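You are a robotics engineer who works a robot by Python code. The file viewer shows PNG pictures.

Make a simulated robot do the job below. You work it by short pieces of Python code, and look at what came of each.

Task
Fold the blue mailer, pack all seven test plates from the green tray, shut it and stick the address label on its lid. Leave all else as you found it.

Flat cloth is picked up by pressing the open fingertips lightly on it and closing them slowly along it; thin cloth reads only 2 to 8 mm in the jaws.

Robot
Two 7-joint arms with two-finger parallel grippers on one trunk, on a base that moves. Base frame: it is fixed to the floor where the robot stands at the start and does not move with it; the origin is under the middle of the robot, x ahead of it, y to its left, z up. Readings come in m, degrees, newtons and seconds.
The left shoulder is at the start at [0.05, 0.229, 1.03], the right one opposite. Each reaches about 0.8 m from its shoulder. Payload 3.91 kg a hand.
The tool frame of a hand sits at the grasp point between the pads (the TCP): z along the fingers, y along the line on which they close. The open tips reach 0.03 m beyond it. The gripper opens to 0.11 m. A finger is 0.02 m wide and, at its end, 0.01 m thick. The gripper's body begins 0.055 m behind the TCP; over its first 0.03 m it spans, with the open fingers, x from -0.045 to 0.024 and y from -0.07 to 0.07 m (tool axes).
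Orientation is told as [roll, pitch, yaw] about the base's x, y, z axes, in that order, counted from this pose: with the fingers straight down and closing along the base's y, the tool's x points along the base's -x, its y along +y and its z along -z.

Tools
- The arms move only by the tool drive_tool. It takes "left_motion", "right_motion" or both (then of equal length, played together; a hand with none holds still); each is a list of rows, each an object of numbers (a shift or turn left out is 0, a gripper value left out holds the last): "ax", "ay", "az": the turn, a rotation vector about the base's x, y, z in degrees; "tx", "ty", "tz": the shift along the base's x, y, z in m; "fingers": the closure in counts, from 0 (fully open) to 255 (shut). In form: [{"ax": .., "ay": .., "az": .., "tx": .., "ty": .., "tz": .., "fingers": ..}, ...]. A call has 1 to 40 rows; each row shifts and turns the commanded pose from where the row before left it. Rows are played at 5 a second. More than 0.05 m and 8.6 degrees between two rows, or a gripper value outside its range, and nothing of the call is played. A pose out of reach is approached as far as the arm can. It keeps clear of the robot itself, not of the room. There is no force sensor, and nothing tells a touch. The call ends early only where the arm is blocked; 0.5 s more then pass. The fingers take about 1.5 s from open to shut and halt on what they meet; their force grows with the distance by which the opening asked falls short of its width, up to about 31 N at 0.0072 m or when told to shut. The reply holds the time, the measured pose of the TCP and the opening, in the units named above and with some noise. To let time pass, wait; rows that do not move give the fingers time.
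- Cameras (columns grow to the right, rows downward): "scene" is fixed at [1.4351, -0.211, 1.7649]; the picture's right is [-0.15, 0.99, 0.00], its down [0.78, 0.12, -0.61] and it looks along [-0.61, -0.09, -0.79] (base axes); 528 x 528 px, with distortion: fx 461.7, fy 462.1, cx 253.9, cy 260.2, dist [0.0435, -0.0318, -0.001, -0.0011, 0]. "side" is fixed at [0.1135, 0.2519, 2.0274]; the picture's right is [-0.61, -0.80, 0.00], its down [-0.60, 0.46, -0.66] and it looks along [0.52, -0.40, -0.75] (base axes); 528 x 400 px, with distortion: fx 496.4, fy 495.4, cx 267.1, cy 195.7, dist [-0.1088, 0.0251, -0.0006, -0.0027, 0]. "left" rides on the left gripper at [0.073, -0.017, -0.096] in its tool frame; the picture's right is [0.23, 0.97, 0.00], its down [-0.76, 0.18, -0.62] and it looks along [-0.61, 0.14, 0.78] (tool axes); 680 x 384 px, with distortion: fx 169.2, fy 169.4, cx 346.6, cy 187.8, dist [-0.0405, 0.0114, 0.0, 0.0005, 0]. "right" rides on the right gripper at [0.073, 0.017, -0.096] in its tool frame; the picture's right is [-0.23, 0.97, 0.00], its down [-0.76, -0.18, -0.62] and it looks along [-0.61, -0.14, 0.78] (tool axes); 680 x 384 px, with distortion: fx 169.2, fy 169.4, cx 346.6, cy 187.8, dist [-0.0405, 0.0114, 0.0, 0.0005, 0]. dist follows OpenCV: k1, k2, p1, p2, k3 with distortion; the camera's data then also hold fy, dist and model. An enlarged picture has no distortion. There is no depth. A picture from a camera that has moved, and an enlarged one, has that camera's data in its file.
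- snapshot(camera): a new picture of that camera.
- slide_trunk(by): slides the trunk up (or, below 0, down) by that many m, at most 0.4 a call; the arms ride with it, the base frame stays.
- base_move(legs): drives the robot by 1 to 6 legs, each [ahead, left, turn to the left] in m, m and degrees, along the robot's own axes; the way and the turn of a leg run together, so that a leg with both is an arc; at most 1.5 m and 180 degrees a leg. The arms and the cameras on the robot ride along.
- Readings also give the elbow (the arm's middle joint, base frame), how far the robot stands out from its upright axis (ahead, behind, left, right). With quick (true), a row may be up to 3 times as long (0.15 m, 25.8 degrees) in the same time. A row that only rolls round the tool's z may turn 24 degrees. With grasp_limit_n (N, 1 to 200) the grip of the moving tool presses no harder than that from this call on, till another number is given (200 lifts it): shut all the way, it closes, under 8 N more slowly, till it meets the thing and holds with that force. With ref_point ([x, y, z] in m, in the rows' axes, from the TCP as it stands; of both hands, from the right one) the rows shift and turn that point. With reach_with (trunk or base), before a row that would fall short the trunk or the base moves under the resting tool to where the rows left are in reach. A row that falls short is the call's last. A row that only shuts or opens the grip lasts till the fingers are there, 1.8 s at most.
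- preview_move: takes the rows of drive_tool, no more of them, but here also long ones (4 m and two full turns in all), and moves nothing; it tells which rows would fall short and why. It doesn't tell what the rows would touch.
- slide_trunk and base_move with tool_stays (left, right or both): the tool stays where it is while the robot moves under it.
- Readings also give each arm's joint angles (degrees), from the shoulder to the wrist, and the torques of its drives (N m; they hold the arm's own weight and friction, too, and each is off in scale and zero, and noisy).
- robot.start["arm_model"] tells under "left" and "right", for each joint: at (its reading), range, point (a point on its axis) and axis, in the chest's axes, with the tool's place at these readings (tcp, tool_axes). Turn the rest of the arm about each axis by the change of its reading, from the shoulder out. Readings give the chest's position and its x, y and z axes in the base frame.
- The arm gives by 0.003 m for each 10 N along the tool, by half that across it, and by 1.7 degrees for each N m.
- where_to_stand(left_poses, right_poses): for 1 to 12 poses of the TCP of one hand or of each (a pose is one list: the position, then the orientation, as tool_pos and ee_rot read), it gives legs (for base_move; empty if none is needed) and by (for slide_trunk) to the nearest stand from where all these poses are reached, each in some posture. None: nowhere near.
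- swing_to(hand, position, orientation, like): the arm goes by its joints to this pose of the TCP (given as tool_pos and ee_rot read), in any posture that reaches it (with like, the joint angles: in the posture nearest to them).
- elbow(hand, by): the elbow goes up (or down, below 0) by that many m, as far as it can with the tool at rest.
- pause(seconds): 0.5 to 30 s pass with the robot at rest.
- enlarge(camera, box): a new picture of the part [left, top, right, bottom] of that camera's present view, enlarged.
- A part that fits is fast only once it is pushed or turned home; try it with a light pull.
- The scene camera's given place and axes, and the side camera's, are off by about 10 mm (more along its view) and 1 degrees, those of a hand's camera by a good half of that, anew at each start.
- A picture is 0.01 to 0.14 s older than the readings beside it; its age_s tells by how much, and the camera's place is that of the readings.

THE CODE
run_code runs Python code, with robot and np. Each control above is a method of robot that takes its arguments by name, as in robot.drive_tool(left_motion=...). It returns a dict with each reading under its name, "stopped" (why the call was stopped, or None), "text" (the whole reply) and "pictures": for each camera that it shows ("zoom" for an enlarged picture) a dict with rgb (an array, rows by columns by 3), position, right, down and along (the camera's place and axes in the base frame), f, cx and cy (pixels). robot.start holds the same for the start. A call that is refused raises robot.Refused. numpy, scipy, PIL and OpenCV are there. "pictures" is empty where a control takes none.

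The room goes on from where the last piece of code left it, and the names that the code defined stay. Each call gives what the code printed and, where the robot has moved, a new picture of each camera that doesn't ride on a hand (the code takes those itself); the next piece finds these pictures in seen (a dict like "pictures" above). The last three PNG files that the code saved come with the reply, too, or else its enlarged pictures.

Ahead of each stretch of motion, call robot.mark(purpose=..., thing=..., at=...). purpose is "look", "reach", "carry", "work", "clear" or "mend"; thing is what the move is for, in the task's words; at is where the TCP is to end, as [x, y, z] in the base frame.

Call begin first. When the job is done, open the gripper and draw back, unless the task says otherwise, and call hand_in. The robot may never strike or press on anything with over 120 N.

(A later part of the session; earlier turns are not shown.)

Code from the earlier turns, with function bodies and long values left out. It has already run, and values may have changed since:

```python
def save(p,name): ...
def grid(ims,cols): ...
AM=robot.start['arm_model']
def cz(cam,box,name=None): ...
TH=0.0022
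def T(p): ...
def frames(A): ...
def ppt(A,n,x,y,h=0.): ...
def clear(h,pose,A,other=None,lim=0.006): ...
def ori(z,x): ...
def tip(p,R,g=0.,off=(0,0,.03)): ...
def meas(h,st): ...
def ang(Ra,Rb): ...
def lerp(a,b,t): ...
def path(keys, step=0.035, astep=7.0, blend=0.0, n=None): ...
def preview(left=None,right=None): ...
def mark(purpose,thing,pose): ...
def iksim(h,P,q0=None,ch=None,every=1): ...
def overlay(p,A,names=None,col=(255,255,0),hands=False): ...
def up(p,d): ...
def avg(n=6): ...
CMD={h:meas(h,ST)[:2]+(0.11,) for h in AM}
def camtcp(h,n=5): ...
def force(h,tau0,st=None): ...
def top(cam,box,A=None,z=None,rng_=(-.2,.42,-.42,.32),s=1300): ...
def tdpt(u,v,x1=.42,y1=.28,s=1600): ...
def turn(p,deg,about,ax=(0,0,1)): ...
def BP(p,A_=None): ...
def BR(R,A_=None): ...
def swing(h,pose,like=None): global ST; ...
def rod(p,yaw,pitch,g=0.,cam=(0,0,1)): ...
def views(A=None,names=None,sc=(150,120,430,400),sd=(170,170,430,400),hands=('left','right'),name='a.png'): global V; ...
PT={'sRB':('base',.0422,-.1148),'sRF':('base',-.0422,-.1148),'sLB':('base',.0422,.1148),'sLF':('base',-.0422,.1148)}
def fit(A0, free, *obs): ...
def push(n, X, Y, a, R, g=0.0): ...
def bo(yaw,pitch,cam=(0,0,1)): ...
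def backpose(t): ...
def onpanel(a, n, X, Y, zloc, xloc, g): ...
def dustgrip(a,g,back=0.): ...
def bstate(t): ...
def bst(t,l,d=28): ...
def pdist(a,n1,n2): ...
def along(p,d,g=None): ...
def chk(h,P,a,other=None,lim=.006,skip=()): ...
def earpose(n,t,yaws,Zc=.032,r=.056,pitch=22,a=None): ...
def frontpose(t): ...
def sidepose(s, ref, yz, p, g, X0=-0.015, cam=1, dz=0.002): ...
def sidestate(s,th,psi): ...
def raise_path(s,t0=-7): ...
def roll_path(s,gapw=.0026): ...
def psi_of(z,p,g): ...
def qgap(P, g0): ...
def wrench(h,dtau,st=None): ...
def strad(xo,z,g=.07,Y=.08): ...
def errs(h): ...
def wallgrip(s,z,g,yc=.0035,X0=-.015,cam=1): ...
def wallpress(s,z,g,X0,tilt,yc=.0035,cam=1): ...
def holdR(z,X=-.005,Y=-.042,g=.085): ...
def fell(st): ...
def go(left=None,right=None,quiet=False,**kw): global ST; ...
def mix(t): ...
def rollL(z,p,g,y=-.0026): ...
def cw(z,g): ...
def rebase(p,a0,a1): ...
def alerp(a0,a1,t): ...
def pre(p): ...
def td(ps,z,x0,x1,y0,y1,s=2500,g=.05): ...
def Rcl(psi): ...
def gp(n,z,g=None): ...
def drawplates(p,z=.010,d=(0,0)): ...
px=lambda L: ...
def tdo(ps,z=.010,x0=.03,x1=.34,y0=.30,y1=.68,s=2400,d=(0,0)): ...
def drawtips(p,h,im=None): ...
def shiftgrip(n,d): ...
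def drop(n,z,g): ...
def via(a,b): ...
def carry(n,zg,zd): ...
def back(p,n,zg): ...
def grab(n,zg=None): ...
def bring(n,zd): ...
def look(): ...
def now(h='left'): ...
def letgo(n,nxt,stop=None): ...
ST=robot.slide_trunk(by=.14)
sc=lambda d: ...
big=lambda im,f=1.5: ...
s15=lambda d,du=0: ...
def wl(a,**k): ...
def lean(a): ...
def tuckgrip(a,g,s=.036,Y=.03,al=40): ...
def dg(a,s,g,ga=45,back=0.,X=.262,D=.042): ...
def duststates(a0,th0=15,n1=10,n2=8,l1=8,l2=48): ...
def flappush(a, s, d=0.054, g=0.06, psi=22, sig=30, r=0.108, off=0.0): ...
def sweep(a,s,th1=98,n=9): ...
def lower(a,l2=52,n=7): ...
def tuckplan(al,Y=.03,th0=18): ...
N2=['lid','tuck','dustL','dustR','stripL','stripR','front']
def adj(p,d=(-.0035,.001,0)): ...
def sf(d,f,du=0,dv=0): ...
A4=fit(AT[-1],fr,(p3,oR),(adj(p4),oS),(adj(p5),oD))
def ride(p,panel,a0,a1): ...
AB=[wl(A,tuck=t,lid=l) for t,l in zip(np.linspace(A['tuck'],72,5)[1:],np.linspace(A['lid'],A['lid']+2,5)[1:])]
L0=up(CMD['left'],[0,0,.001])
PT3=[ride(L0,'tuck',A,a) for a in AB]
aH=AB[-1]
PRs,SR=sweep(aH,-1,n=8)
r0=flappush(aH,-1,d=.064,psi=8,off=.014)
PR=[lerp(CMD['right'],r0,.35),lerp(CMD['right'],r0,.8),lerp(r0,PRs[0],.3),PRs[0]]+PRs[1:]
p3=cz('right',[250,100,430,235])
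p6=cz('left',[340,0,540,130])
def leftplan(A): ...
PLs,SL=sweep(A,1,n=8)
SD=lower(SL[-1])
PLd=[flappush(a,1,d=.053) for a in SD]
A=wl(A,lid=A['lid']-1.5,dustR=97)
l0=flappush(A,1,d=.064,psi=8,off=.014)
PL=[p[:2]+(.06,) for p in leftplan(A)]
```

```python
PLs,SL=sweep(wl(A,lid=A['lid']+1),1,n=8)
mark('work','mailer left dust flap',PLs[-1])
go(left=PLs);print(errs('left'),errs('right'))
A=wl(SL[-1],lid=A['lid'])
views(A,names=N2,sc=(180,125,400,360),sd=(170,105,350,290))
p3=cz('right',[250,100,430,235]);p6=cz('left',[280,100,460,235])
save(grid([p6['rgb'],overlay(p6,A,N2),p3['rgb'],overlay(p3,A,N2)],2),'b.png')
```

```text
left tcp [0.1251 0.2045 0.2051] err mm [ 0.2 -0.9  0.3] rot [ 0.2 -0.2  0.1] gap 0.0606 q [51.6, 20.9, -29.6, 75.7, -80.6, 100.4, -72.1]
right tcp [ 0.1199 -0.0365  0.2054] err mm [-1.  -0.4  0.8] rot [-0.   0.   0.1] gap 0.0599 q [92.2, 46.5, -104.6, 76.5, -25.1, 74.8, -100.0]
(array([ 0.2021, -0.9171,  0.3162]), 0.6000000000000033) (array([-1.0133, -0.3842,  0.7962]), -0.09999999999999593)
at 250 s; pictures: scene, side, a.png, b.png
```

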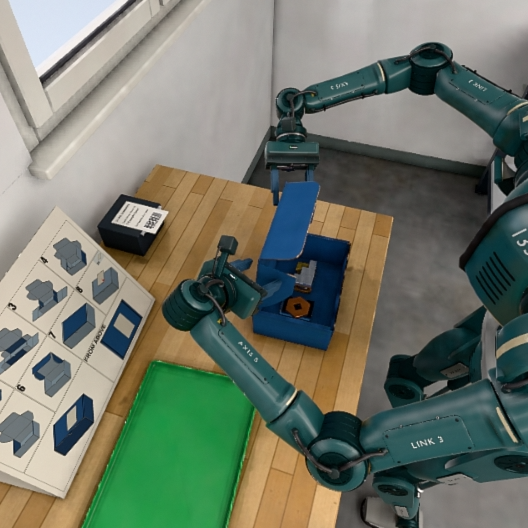

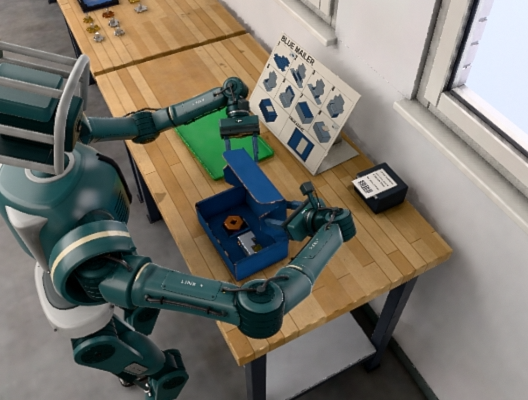

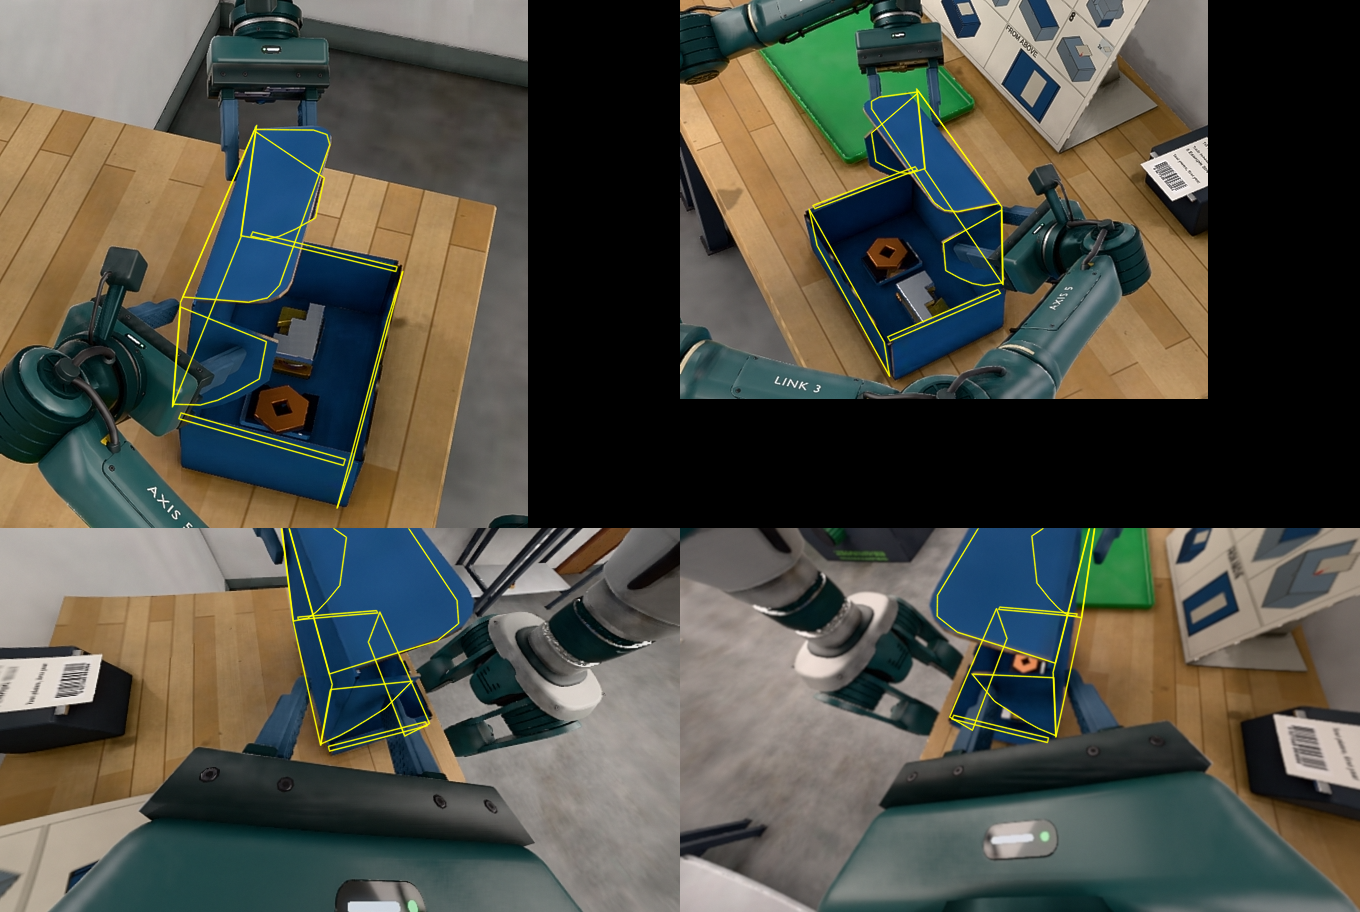

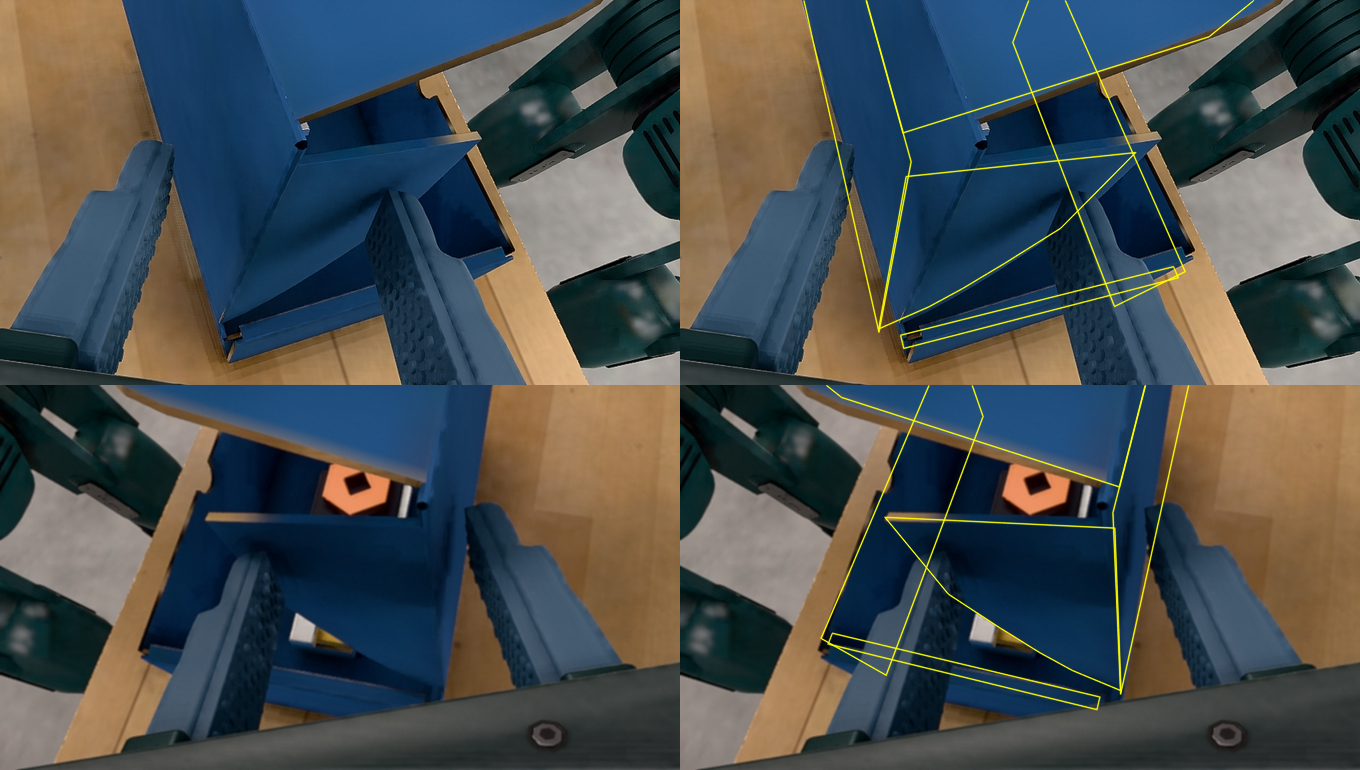

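```python
p4=cz('scene',[230,170,375,360]);p5=cz('side',[185,135,320,290])
save(grid([big(p4['rgb'],1.5),big(p5['rgb'],1.5)],2),'b.png')
```

```text
at 250 s; pictures: b.png
```

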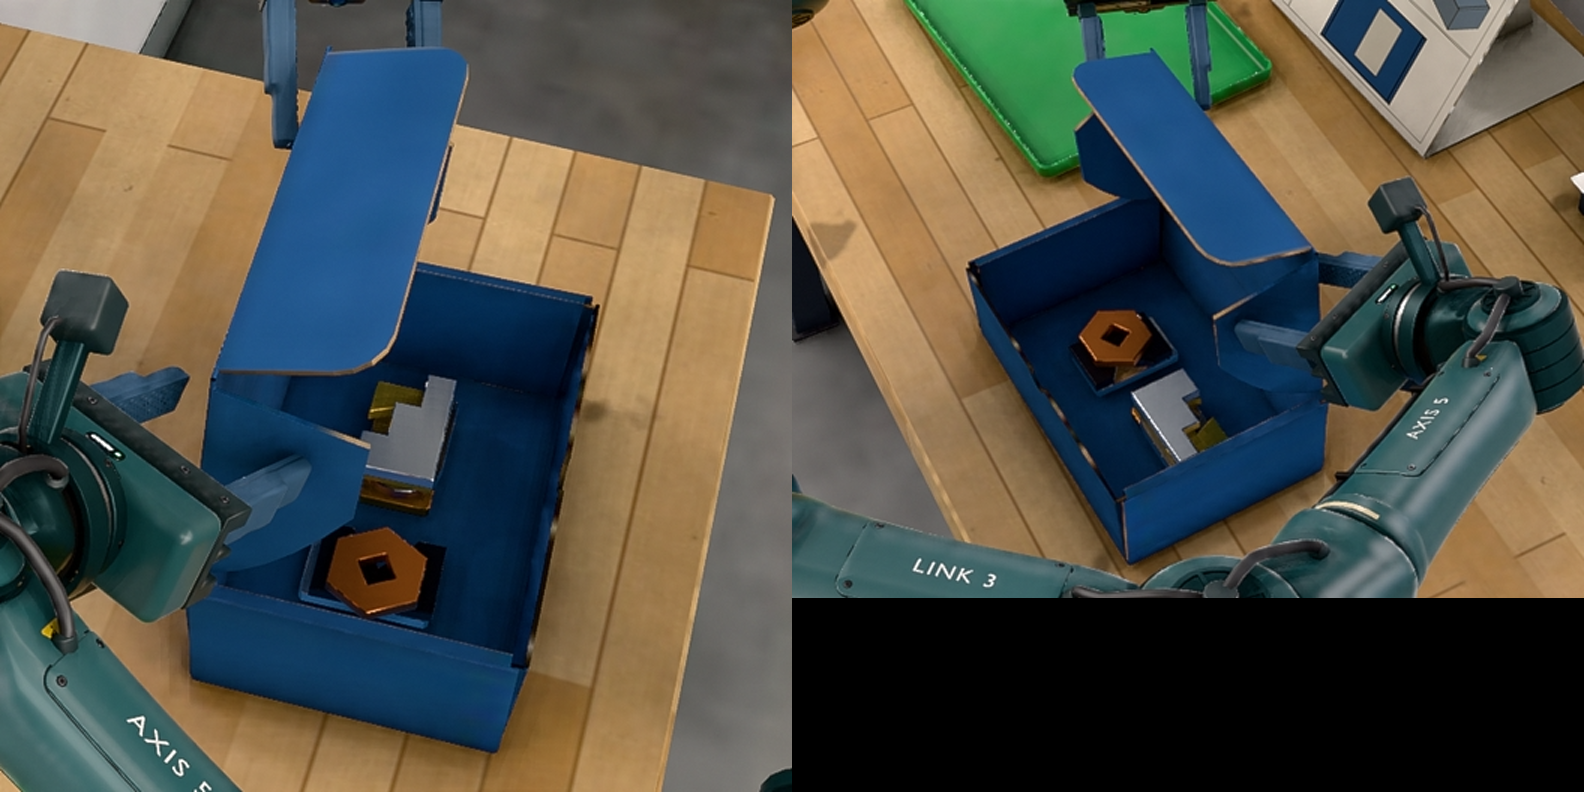

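```python
PT['tuL1']=('tuck',.394,.085);PT['tuR1']=('tuck',.394,-.085)
oL={'lidL':(302,143),'duL2':(478,140),'fwL':(513,253),'swLB':(231,358)}
oR=sf({'lidR':(423,505),'duR2':(207,518),'swRF':(143,656)},1,0,385)
oS=sf({'lidR':(329,49),'lidL':(216,376),'duL2':(368,446),'duR2':(452,146),'cLB':(193,678),'cLF':(497,750),'fwR':(597,307),'fwL':(526,664)},1.5)
oD=sf({'lidL':(1153,50),'lidR':(1316,252),'duL2':(1076,130),'duL1':(1085,181),'duR2':(1214,318),'cRB':(1322,468),'cRF':(1130,563),'fwR':(1119,501),'fwL':(969,269)},1.5,792)
fr=['x','y','yaw','lid','back','dustR','dustL','front']
fit(A,['x','y','yaw','lid','dustR','dustL'],(p6,oL),(p3,oR))
A5=fit(A,fr,(p6,oL),(p3,oR),(adj(p4),oS),(adj(p5),oD));print(lean(A5))
for h in AM: print(h,clear(h,meas(h,ST),A5,lim=.02))
save(grid([overlay(p6,A5,N2),overlay(p3,A5,N2),overlay(adj(p4),A5,N2),overlay(adj(p5),A5,N2)],2),'b.png')
```

```text
{'x': 0.0555, 'y': 0.0824, 'yaw': 2.4, 'lid': 9.3, 'dustR': 100.0, 'dustL': 98.8} rms 1.4 {'swLB': [0.5, -4.7]}
{'x': 0.0534, 'y': 0.083, 'yaw': 2.2, 'lid': 8.7, 'back': 85.9, 'dustR': 100.3, 'dustL': 98.5, 'front': 86.6} rms 1.5 {'swLB': [2.3, -4.8]}
4.62818424622453
left {'tip-:lid': 13.9, 'tip+:dustL': -0.4, 'fing+:dustL': 19.9}
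right {'tip+:lid': 3.7, 'fing+:lid': 11.9, 'tip+:dustR': 11.6, 'fing+:dustR': 11.9, 'tip-:dustR': 1.0}
at 250 s; pictures: b.png
```

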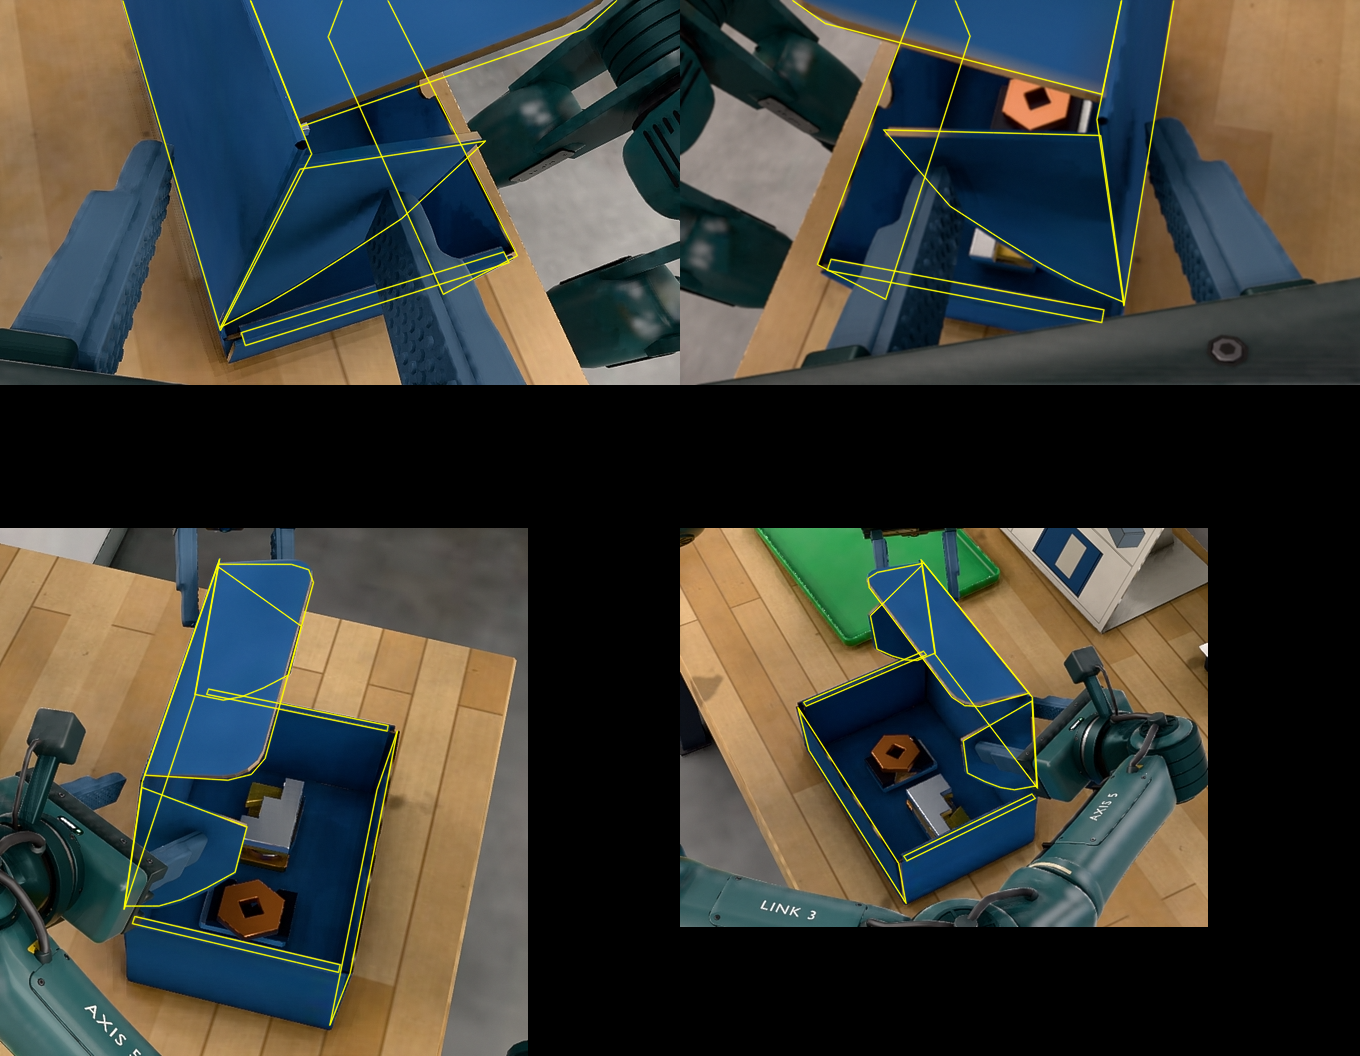

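```python
A=wl(A5,x=.054,yaw=2.3,tuck=73)
SD=lower(A,l2=51,n=7)
cl=CMD['left'];cr=CMD['right']
Rp=frames(A)['lid'][0];ny=cl[1][:,1]*np.sign(cl[1][:,1]@Rp[:,2])
cl2=(cl[0]+ny*.0045,cl[1],.051)
PLd=[ride(cl2,'lid',A,a) for a in SD];PRd=[ride(cr,'lid',A,a) for a in SD]
chk('left',PLd,SD,lim=.02);chk('right',PRd,SD,lim=.02);preview(left=PLd,right=PRd)
mark('work','mailer lid',PLd[-1])
go(left=PLd,right=PRd);print(errs('left'),errs('right'))
A=SD[-1]
views(A,names=N2,sc=(200,160,400,370),sd=(170,135,330,300))
```

```text
left 7 rows; closest {'tip-:lid': (4.9, 0), 'fing-:lid': (15.9, 0), 'tip+:dustL': (0.3, 0), 'tip-:dustL': (15.6, 0), 'fing-:dustL': (16.2, 0)}
right 7 rows; closest {'tip+:lid': (3.9, 0), 'fing+:lid': (12.0, 0), 'tip+:dustR': (11.9, 0), 'fing+:dustR': (12.2, 0), 'tip-:dustR': (0.9, 0), 'tip-:fearR': (19.8, 6), 'tip-:sideR': (17.3, 6), 'tip-:stripR': (15.9, 6), 'tip-:innerR': (15.9, 6)}
left 7 every row is in reach
right 7 every row is in reach
left tcp [0.0334 0.2035 0.1555] err mm [-0.8 -0.2 -1.3] rot [ 0.1 -0.5  0.5] gap 0.051 q [22.7, 35.5, -25.5, 121.9, -105.1, 73.0, -90.2]
right tcp [ 0.0379 -0.0405  0.1516] err mm [ 0.6 -1.   1.7] rot [ 0.  -0.1 -0.2] gap 0.0601 q [83.2, 71.8, -103.9, 116.8, -46.3, 31.5, -128.6]
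(array([-0.8567, -0.1636, -1.2674]), 0.0) (array([ 0.5521, -1.0365,  1.7372]), 0.10000000000000286)
at 252 s; pictures: scene, side, a.png
```

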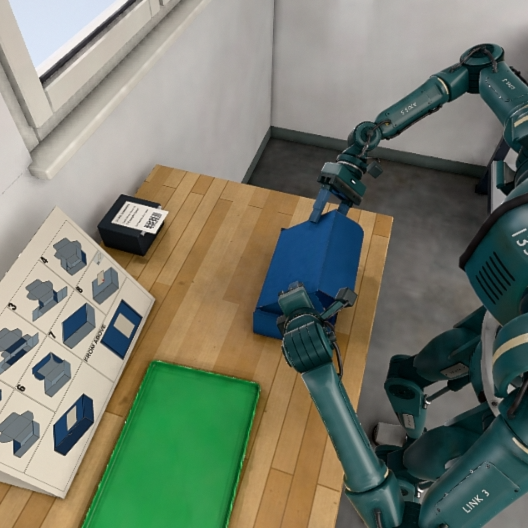

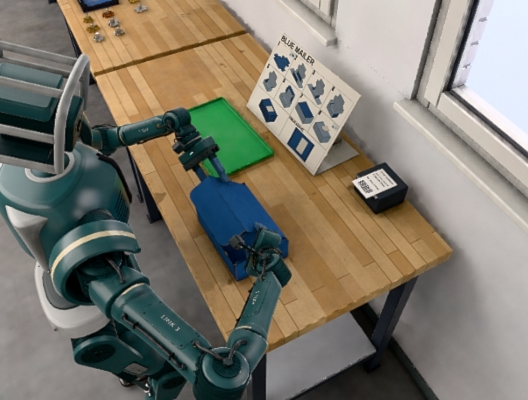

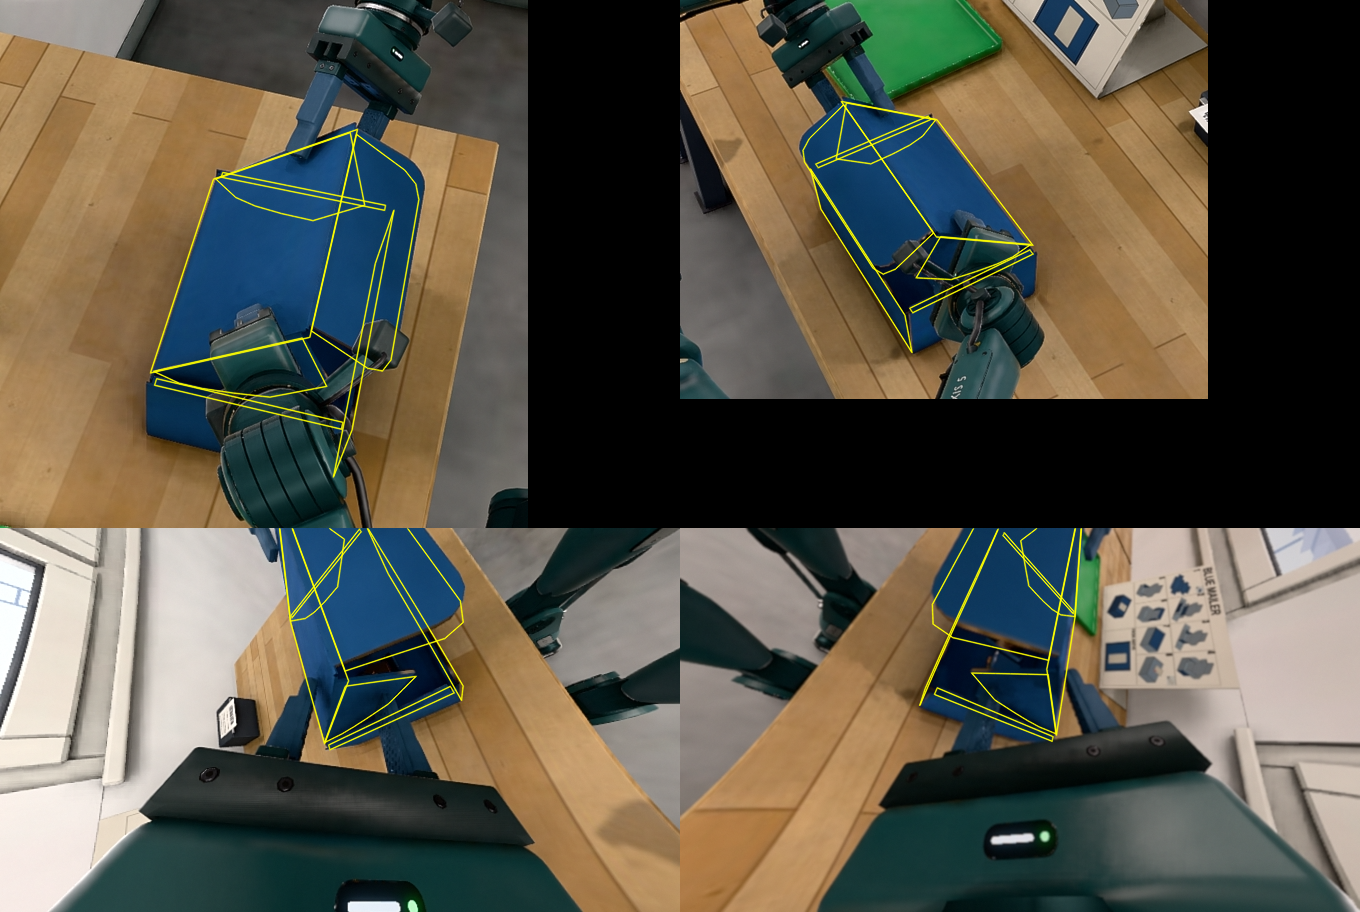

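```python
p3=cz('right',[220,50,440,235]);p6=cz('left',[270,50,490,235])
save(grid([big(p6['rgb'],1.25),big(p3['rgb'],1.25),big(overlay(p6,A,N2),1.25),big(overlay(p3,A,N2),1.25)],2),'a.png')
```

```text
at 252 s; pictures: a.png
```

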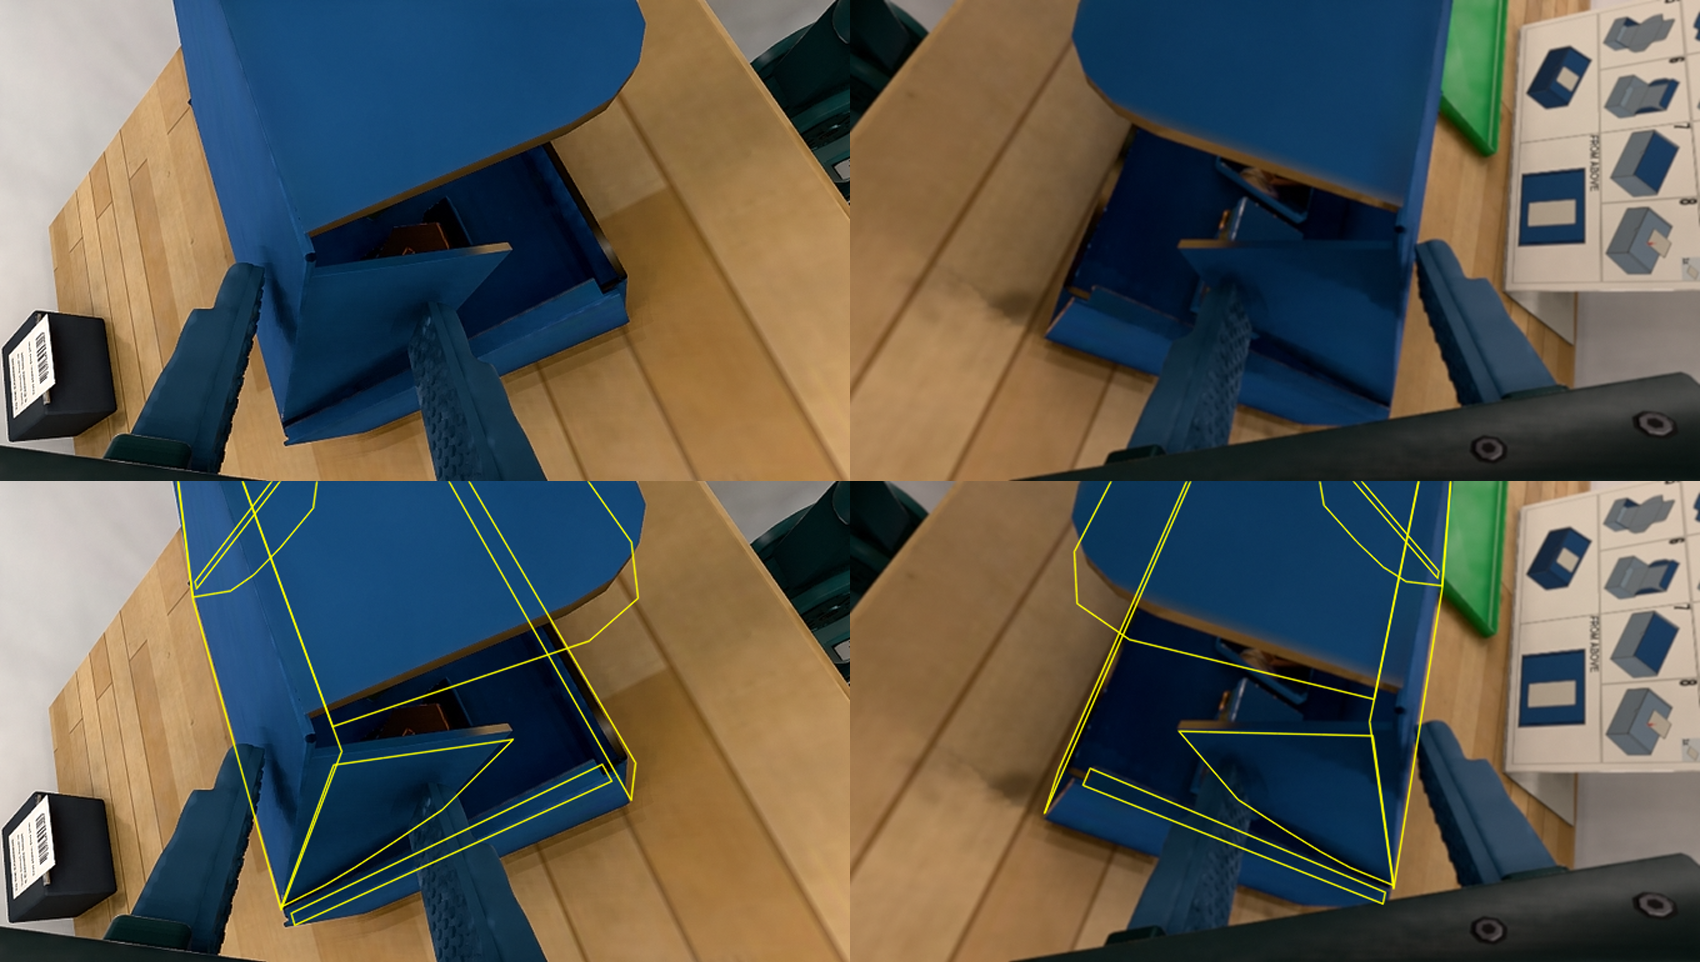

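```python
PT['tuL0']=('tuck',.374,.105);PT['tuR0']=('tuck',.374,-.105);PT['tuLc']=('tuck',.320,.105);PT['tuRc']=('tuck',.320,-.105)
oL=sf({'lidL':(311,257),'duL2':(511,246),'swLF':(622,293),'swLB':(287,441),'tuLc':(312,235),'tuL0':(563,126),'cLF':(628,322)},1.25)
oR=sf({'lidR':(1399,231),'duR2':(1179,244),'tuRc':(1397,209),'tuR0':(1143,126),'cRF':(1046,338)},1.25,850)
A6=fit(A,['x','y','yaw','lid','back','dustR','dustL','tuck'],(p6,oL),(p3,oR));print(lean(A6))
for h in AM: print(h,clear(h,meas(h,ST),A6,lim=.02))
def straddle(a,sa=.05,sb=.047,sig=25,Y=0.,extra=0.,lift=0.):
    Pa=ppt(a,'tuck',.318+sa,Y,-TH/2);Pb=ppt(a,'lid',.318-sb,Y,-TH/2);ey=BR(np.eye(3),a)[:,1]
    n=Pb-Pa;g=np.linalg.norm(n);n/=g;u=np.cross(ey,n);u*=np.sign(-u[2]);sg=np.radians(sig)
    z=np.cos(sg)*u-np.sin(sg)*ey;x=-np.cos(sg)*ey-np.sin(sg)*u
    return tip((Pa+Pb)/2-u*(.009*np.sin(sg)-.0008+lift),ori(z,x),g+extra)
A=A6
s0=straddle(A,extra=.014,lift=.002);print(s0[0],s0[1][:,2],s0[2],clear('left',s0,A,lim=.02))
save(grid([overlay(p6,A,N2),overlay(p3,A,N2),overlay(adj(V['scene']),A,N2),overlay(adj(V['side']),A,N2)],2),'b.png')
```

```text
{'x': 0.0558, 'y': 0.0821, 'yaw': 2.3, 'lid': 45.2, 'back': 92.2, 'dustR': 99.1, 'dustL': 98.2, 'tuck': 71.1} rms 1.1 {'tuL0': [3.3, 0.0]}
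47.35469249589014
left {'tip-:lid': -0.1, 'fing-:lid': 9.1, 'tip+:dustL': 1.3, 'tip-:dustL': 9.2, 'fing-:dustL': 9.2}
right {'tip+:lid': 1.5, 'fing+:lid': 8.2, 'tip+:dustR': 8.5, 'fing+:dustR': 8.5, 'tip-:dustR': 1.8, 'tip-:sideR': 18.9, 'tip-:stripR': 17.6, 'tip-:innerR': 17.6}
[0.0162 0.0933 0.1938] [-0.0758 -0.4259 -0.9016] 0.0942309247981501 {'tip-:lid': 4.9, 'tip+:tuck': 4.7}
at 252 s; pictures: b.png
```

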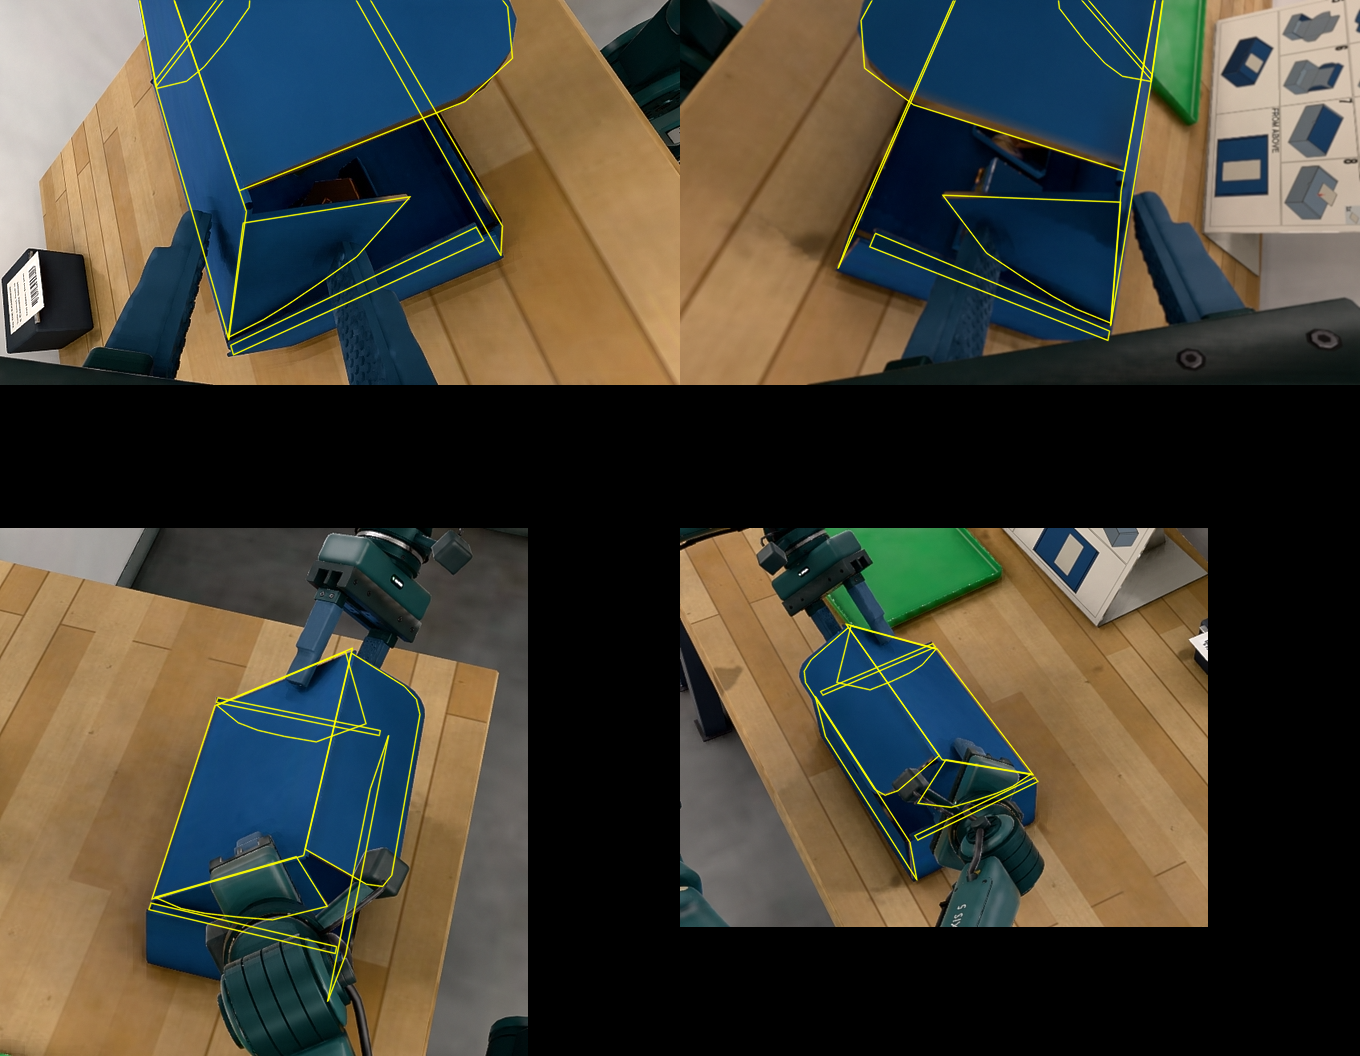

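```python
A=wl(A6,dustL=87,dustR=87)
cr=CMD['right'];Rp=frames(A)['lid'][0];sy=-np.sign(cr[1][:,1]@Rp[:,2])
bt=cr[0]+cr[1]@np.array([0,sy*cr[2]/2,.03])
cand=[turn(cr,d,bt,Rp[:,0]) for d in (17,-17)];Rhold=min(cand,key=lambda p:(p[0]+p[1]@np.array([0,-sy*.035,.03]))[1])
PR=path([cr,Rhold],n=3);print(clear('right',Rhold,A,lim=.02))
cl=CMD['left'];ey=BR(np.eye(3))[:,1]
w1=up(along(cl,-.03),[0,0,.006]);w2=(s0[0]+ey*.085+[0,0,.04],lerp(cl,s0,.6)[1],.085);w3=up(s0,ey*.012+[0,0,.018])
PL=qgap(path([cl,w1,w2,w3,s0],step=.03,astep=8,blend=.02),cl[2])
chk('left',PL,A,other=Rhold,lim=.02)
def closing(A,LT):
    S=[wl(A,lid=l+90-A['back'],tuck=t) for l,t in LT];P=[straddle(a,sb=.047-.0004*i,extra=-.0012*np.clip((a['tuck']-72)/37,0,1)) for i,a in enumerate(S)];return P,S
PC,SC=closing(A,[(48.5,74),(50,83),(52,92),(54,101),(56.5,109),(60,109),(63,109),(66,109)])
print([round(p[2],4) for p in PC]);chk('left',PC,SC,other=Rhold,lim=.02)
for a in SC: print(round(lean(a)),BR(np.eye(3)).T@(ppt(a,'tuck',.397,0,-TH/2)-BP((0,0,0))))
preview(left=PL+PC,right=PR+[Rhold]*(len(PL+PC)-3));qs=iksim('left',PL+PC,every=4)
```

```text
{'tip+:lid': -0.3, 'fing+:lid': 12.1, 'tip+:dustR': 13.1, 'fing+:dustR': 13.3, 'tip-:dustR': 5.0}
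left 10 rows; closest {'tip-:lid': (4.9, 9), 'tip+:dustL': (8.0, 1), 'tip-:dustL': (15.3, 0), 'tip+:tuck': (0.9, 3)}
[np.float64(0.0787), np.float64(0.0735), np.float64(0.0678), np.float64(0.0618), np.float64(0.0561), np.float64(0.0559), np.float64(0.0557), np.float64(0.0555)]
left 8 rows; closest {'tip-:lid': (-1.1, 4), 'tip+:tuck': (-0.4, 3), 'fing-:lid': (12.9, 7), 'fing+:tuck': (16.1, 4), 'tip+:front': (10.0, 7)}
48 [-0.1072  0.      0.1449]
50 [-0.1012 -0.      0.1302]
52 [-0.0934 -0.      0.1158]
54 [-0.0837 -0.      0.1036]
56 [-0.0741 -0.      0.0929]
60 [-0.0744  0.      0.0837]
63 [-0.0742 -0.      0.0758]
66 [-0.0736 -0.      0.0679]
left 18 every row is in reach
right 18 every row is in reach
0 [ 26  41 -26 123 -99  73 -87] err 0.0000 margin 21 elbow [-0.2   0.55  0.16]
4 [ 56  42 -49 125 -97  80 -40] err 0.0000 margin 19 elbow [-0.11  0.55  0.24]
8 [ 79  28 -73 110 -88  79  -8] err 0.0000 margin 34 elbow [-0.04  0.48  0.31]
12 [  84   26  -88  119 -107   68    4] err 0.0000 margin 25 elbow [-0.04  0.47  0.33]
16 [  83   24  -99  130 -142   72   20] err 0.0000 margin 14 elbow [-0.03  0.46  0.32]
17 [  82   23 -102  131 -148   74   22] err 0.0000 margin 13 elbow [-0.03  0.46  0.32]
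at 252 s; pictures: scene, side
```

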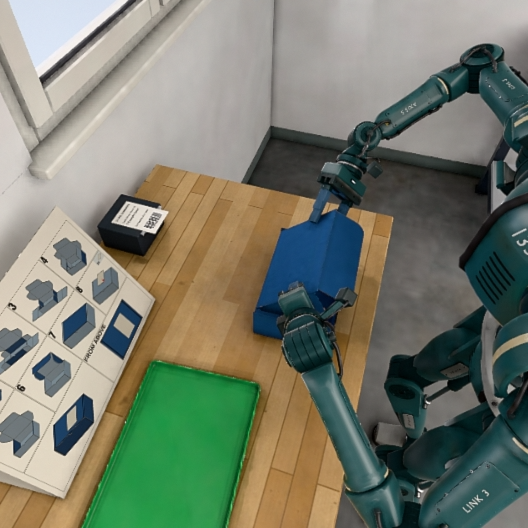

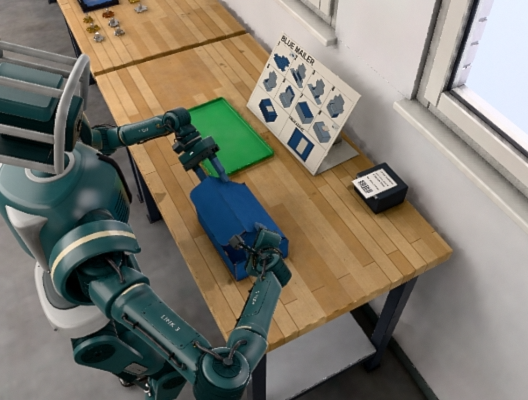

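```python
w1=up(along(cl,-.036),[0,0,.008]);w15=(s0[0]+ey*.15+[0,0,.025],lerp(cl,s0,.35)[1],.08);w2=(s0[0]+ey*.08+[0,0,.04],lerp(cl,s0,.7)[1],.094)
PL=qgap(path([cl,w1,w15,w2,w3,s0],step=.03,astep=8,blend=.02),cl[2])
fine=[lerp(a,b,t) for a,b in zip([cl]+PL,PL) for t in (.33,.66,1)]
chk('left',fine[3:-2],A,other=Rhold,lim=.02)
dmin=min(min(list(clear('left',p,A,lim=.05).values())+[50]) for p in fine[3:-2]);print(dmin);assert dmin>5
mark('reach','mailer tuck flap',s0)
go(left=PL,right=PR)
views(A,names=N2,sc=(200,160,400,370),sd=(170,135,330,300))
```

```text
left 25 rows; closest {'tip-:lid': (16.0, 24), 'tip+:dustL': (16.6, 0), 'tip-:dustL': (17.4, 0), 'tip+:tuck': (15.3, 24)}
15.3
left tcp [0.0172 0.0924 0.1924] err mm [ 1.1 -0.9 -1.4] rot [0.4 0.1 0. ] gap 0.0938 q [60.4, 16.3, -56.1, 106.7, -103.2, 96.0, -7.8]
right tcp [ 0.0468 -0.0464  0.1595] err mm [ 1.9 -2.6  1.6] rot [ 0.1 -0.  -0.1] gap 0.0602 q [93.1, 65.4, -107.1, 111.8, -54.2, 46.4, -124.0]
at 254 s; pictures: scene, side, a.png
```

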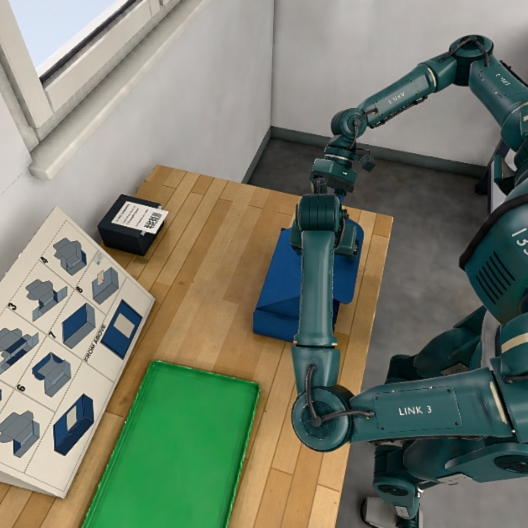

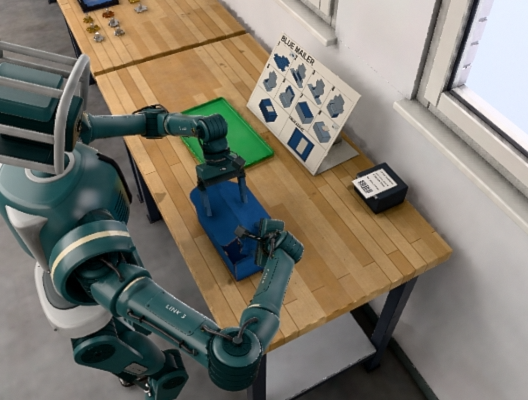

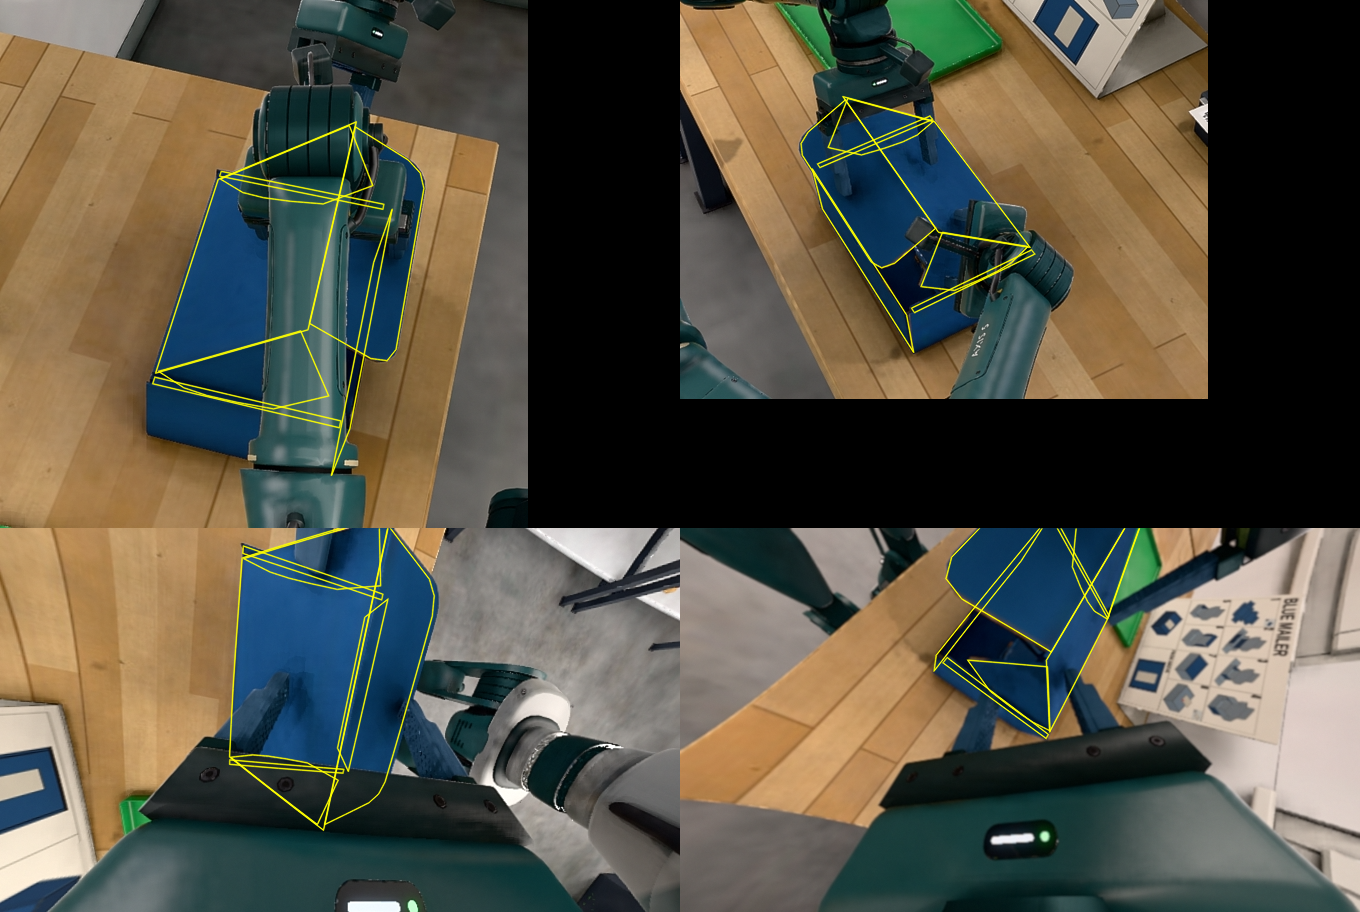

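```python
P=PC[:5];mark('work','mailer tuck flap',PC[-1])
go(left=P);print(errs('left'))
A=SC[4]
p3=cz('right',[190,20,430,220]);p6=cz('left',[290,0,510,235]);p5=cz('side',[185,170,290,280])
save(grid([big(p3['rgb'],1.25),big(p6['rgb'],1.25),big(overlay(p3,A,N2),1.25),big(overlay(p6,A,N2),1.25)],2),'a.png');save(grid([p5['rgb'],overlay(adj(p5),A,N2)],2),'b.png')
```

```text
left tcp [0.0006 0.0924 0.1605] err mm [-1.3 -0.3  0.1] rot [0.1 0.  0.2] gap 0.0563 q [56.9, 21.7, -69.8, 126.5, -137.6, 88.5, -3.1]
right tcp [ 0.046  -0.0458  0.159 ] err mm [ 1.2 -2.   1.1] rot [ 0.1 -0.   0. ] gap 0.0598 q [93.1, 65.3, -107.2, 111.8, -54.3, 46.4, -124.0]
(array([-1.3402, -0.2515,  0.0763]), np.float64(0.1874019752630407))
at 256 s; pictures: scene, side, a.png, b.png
```

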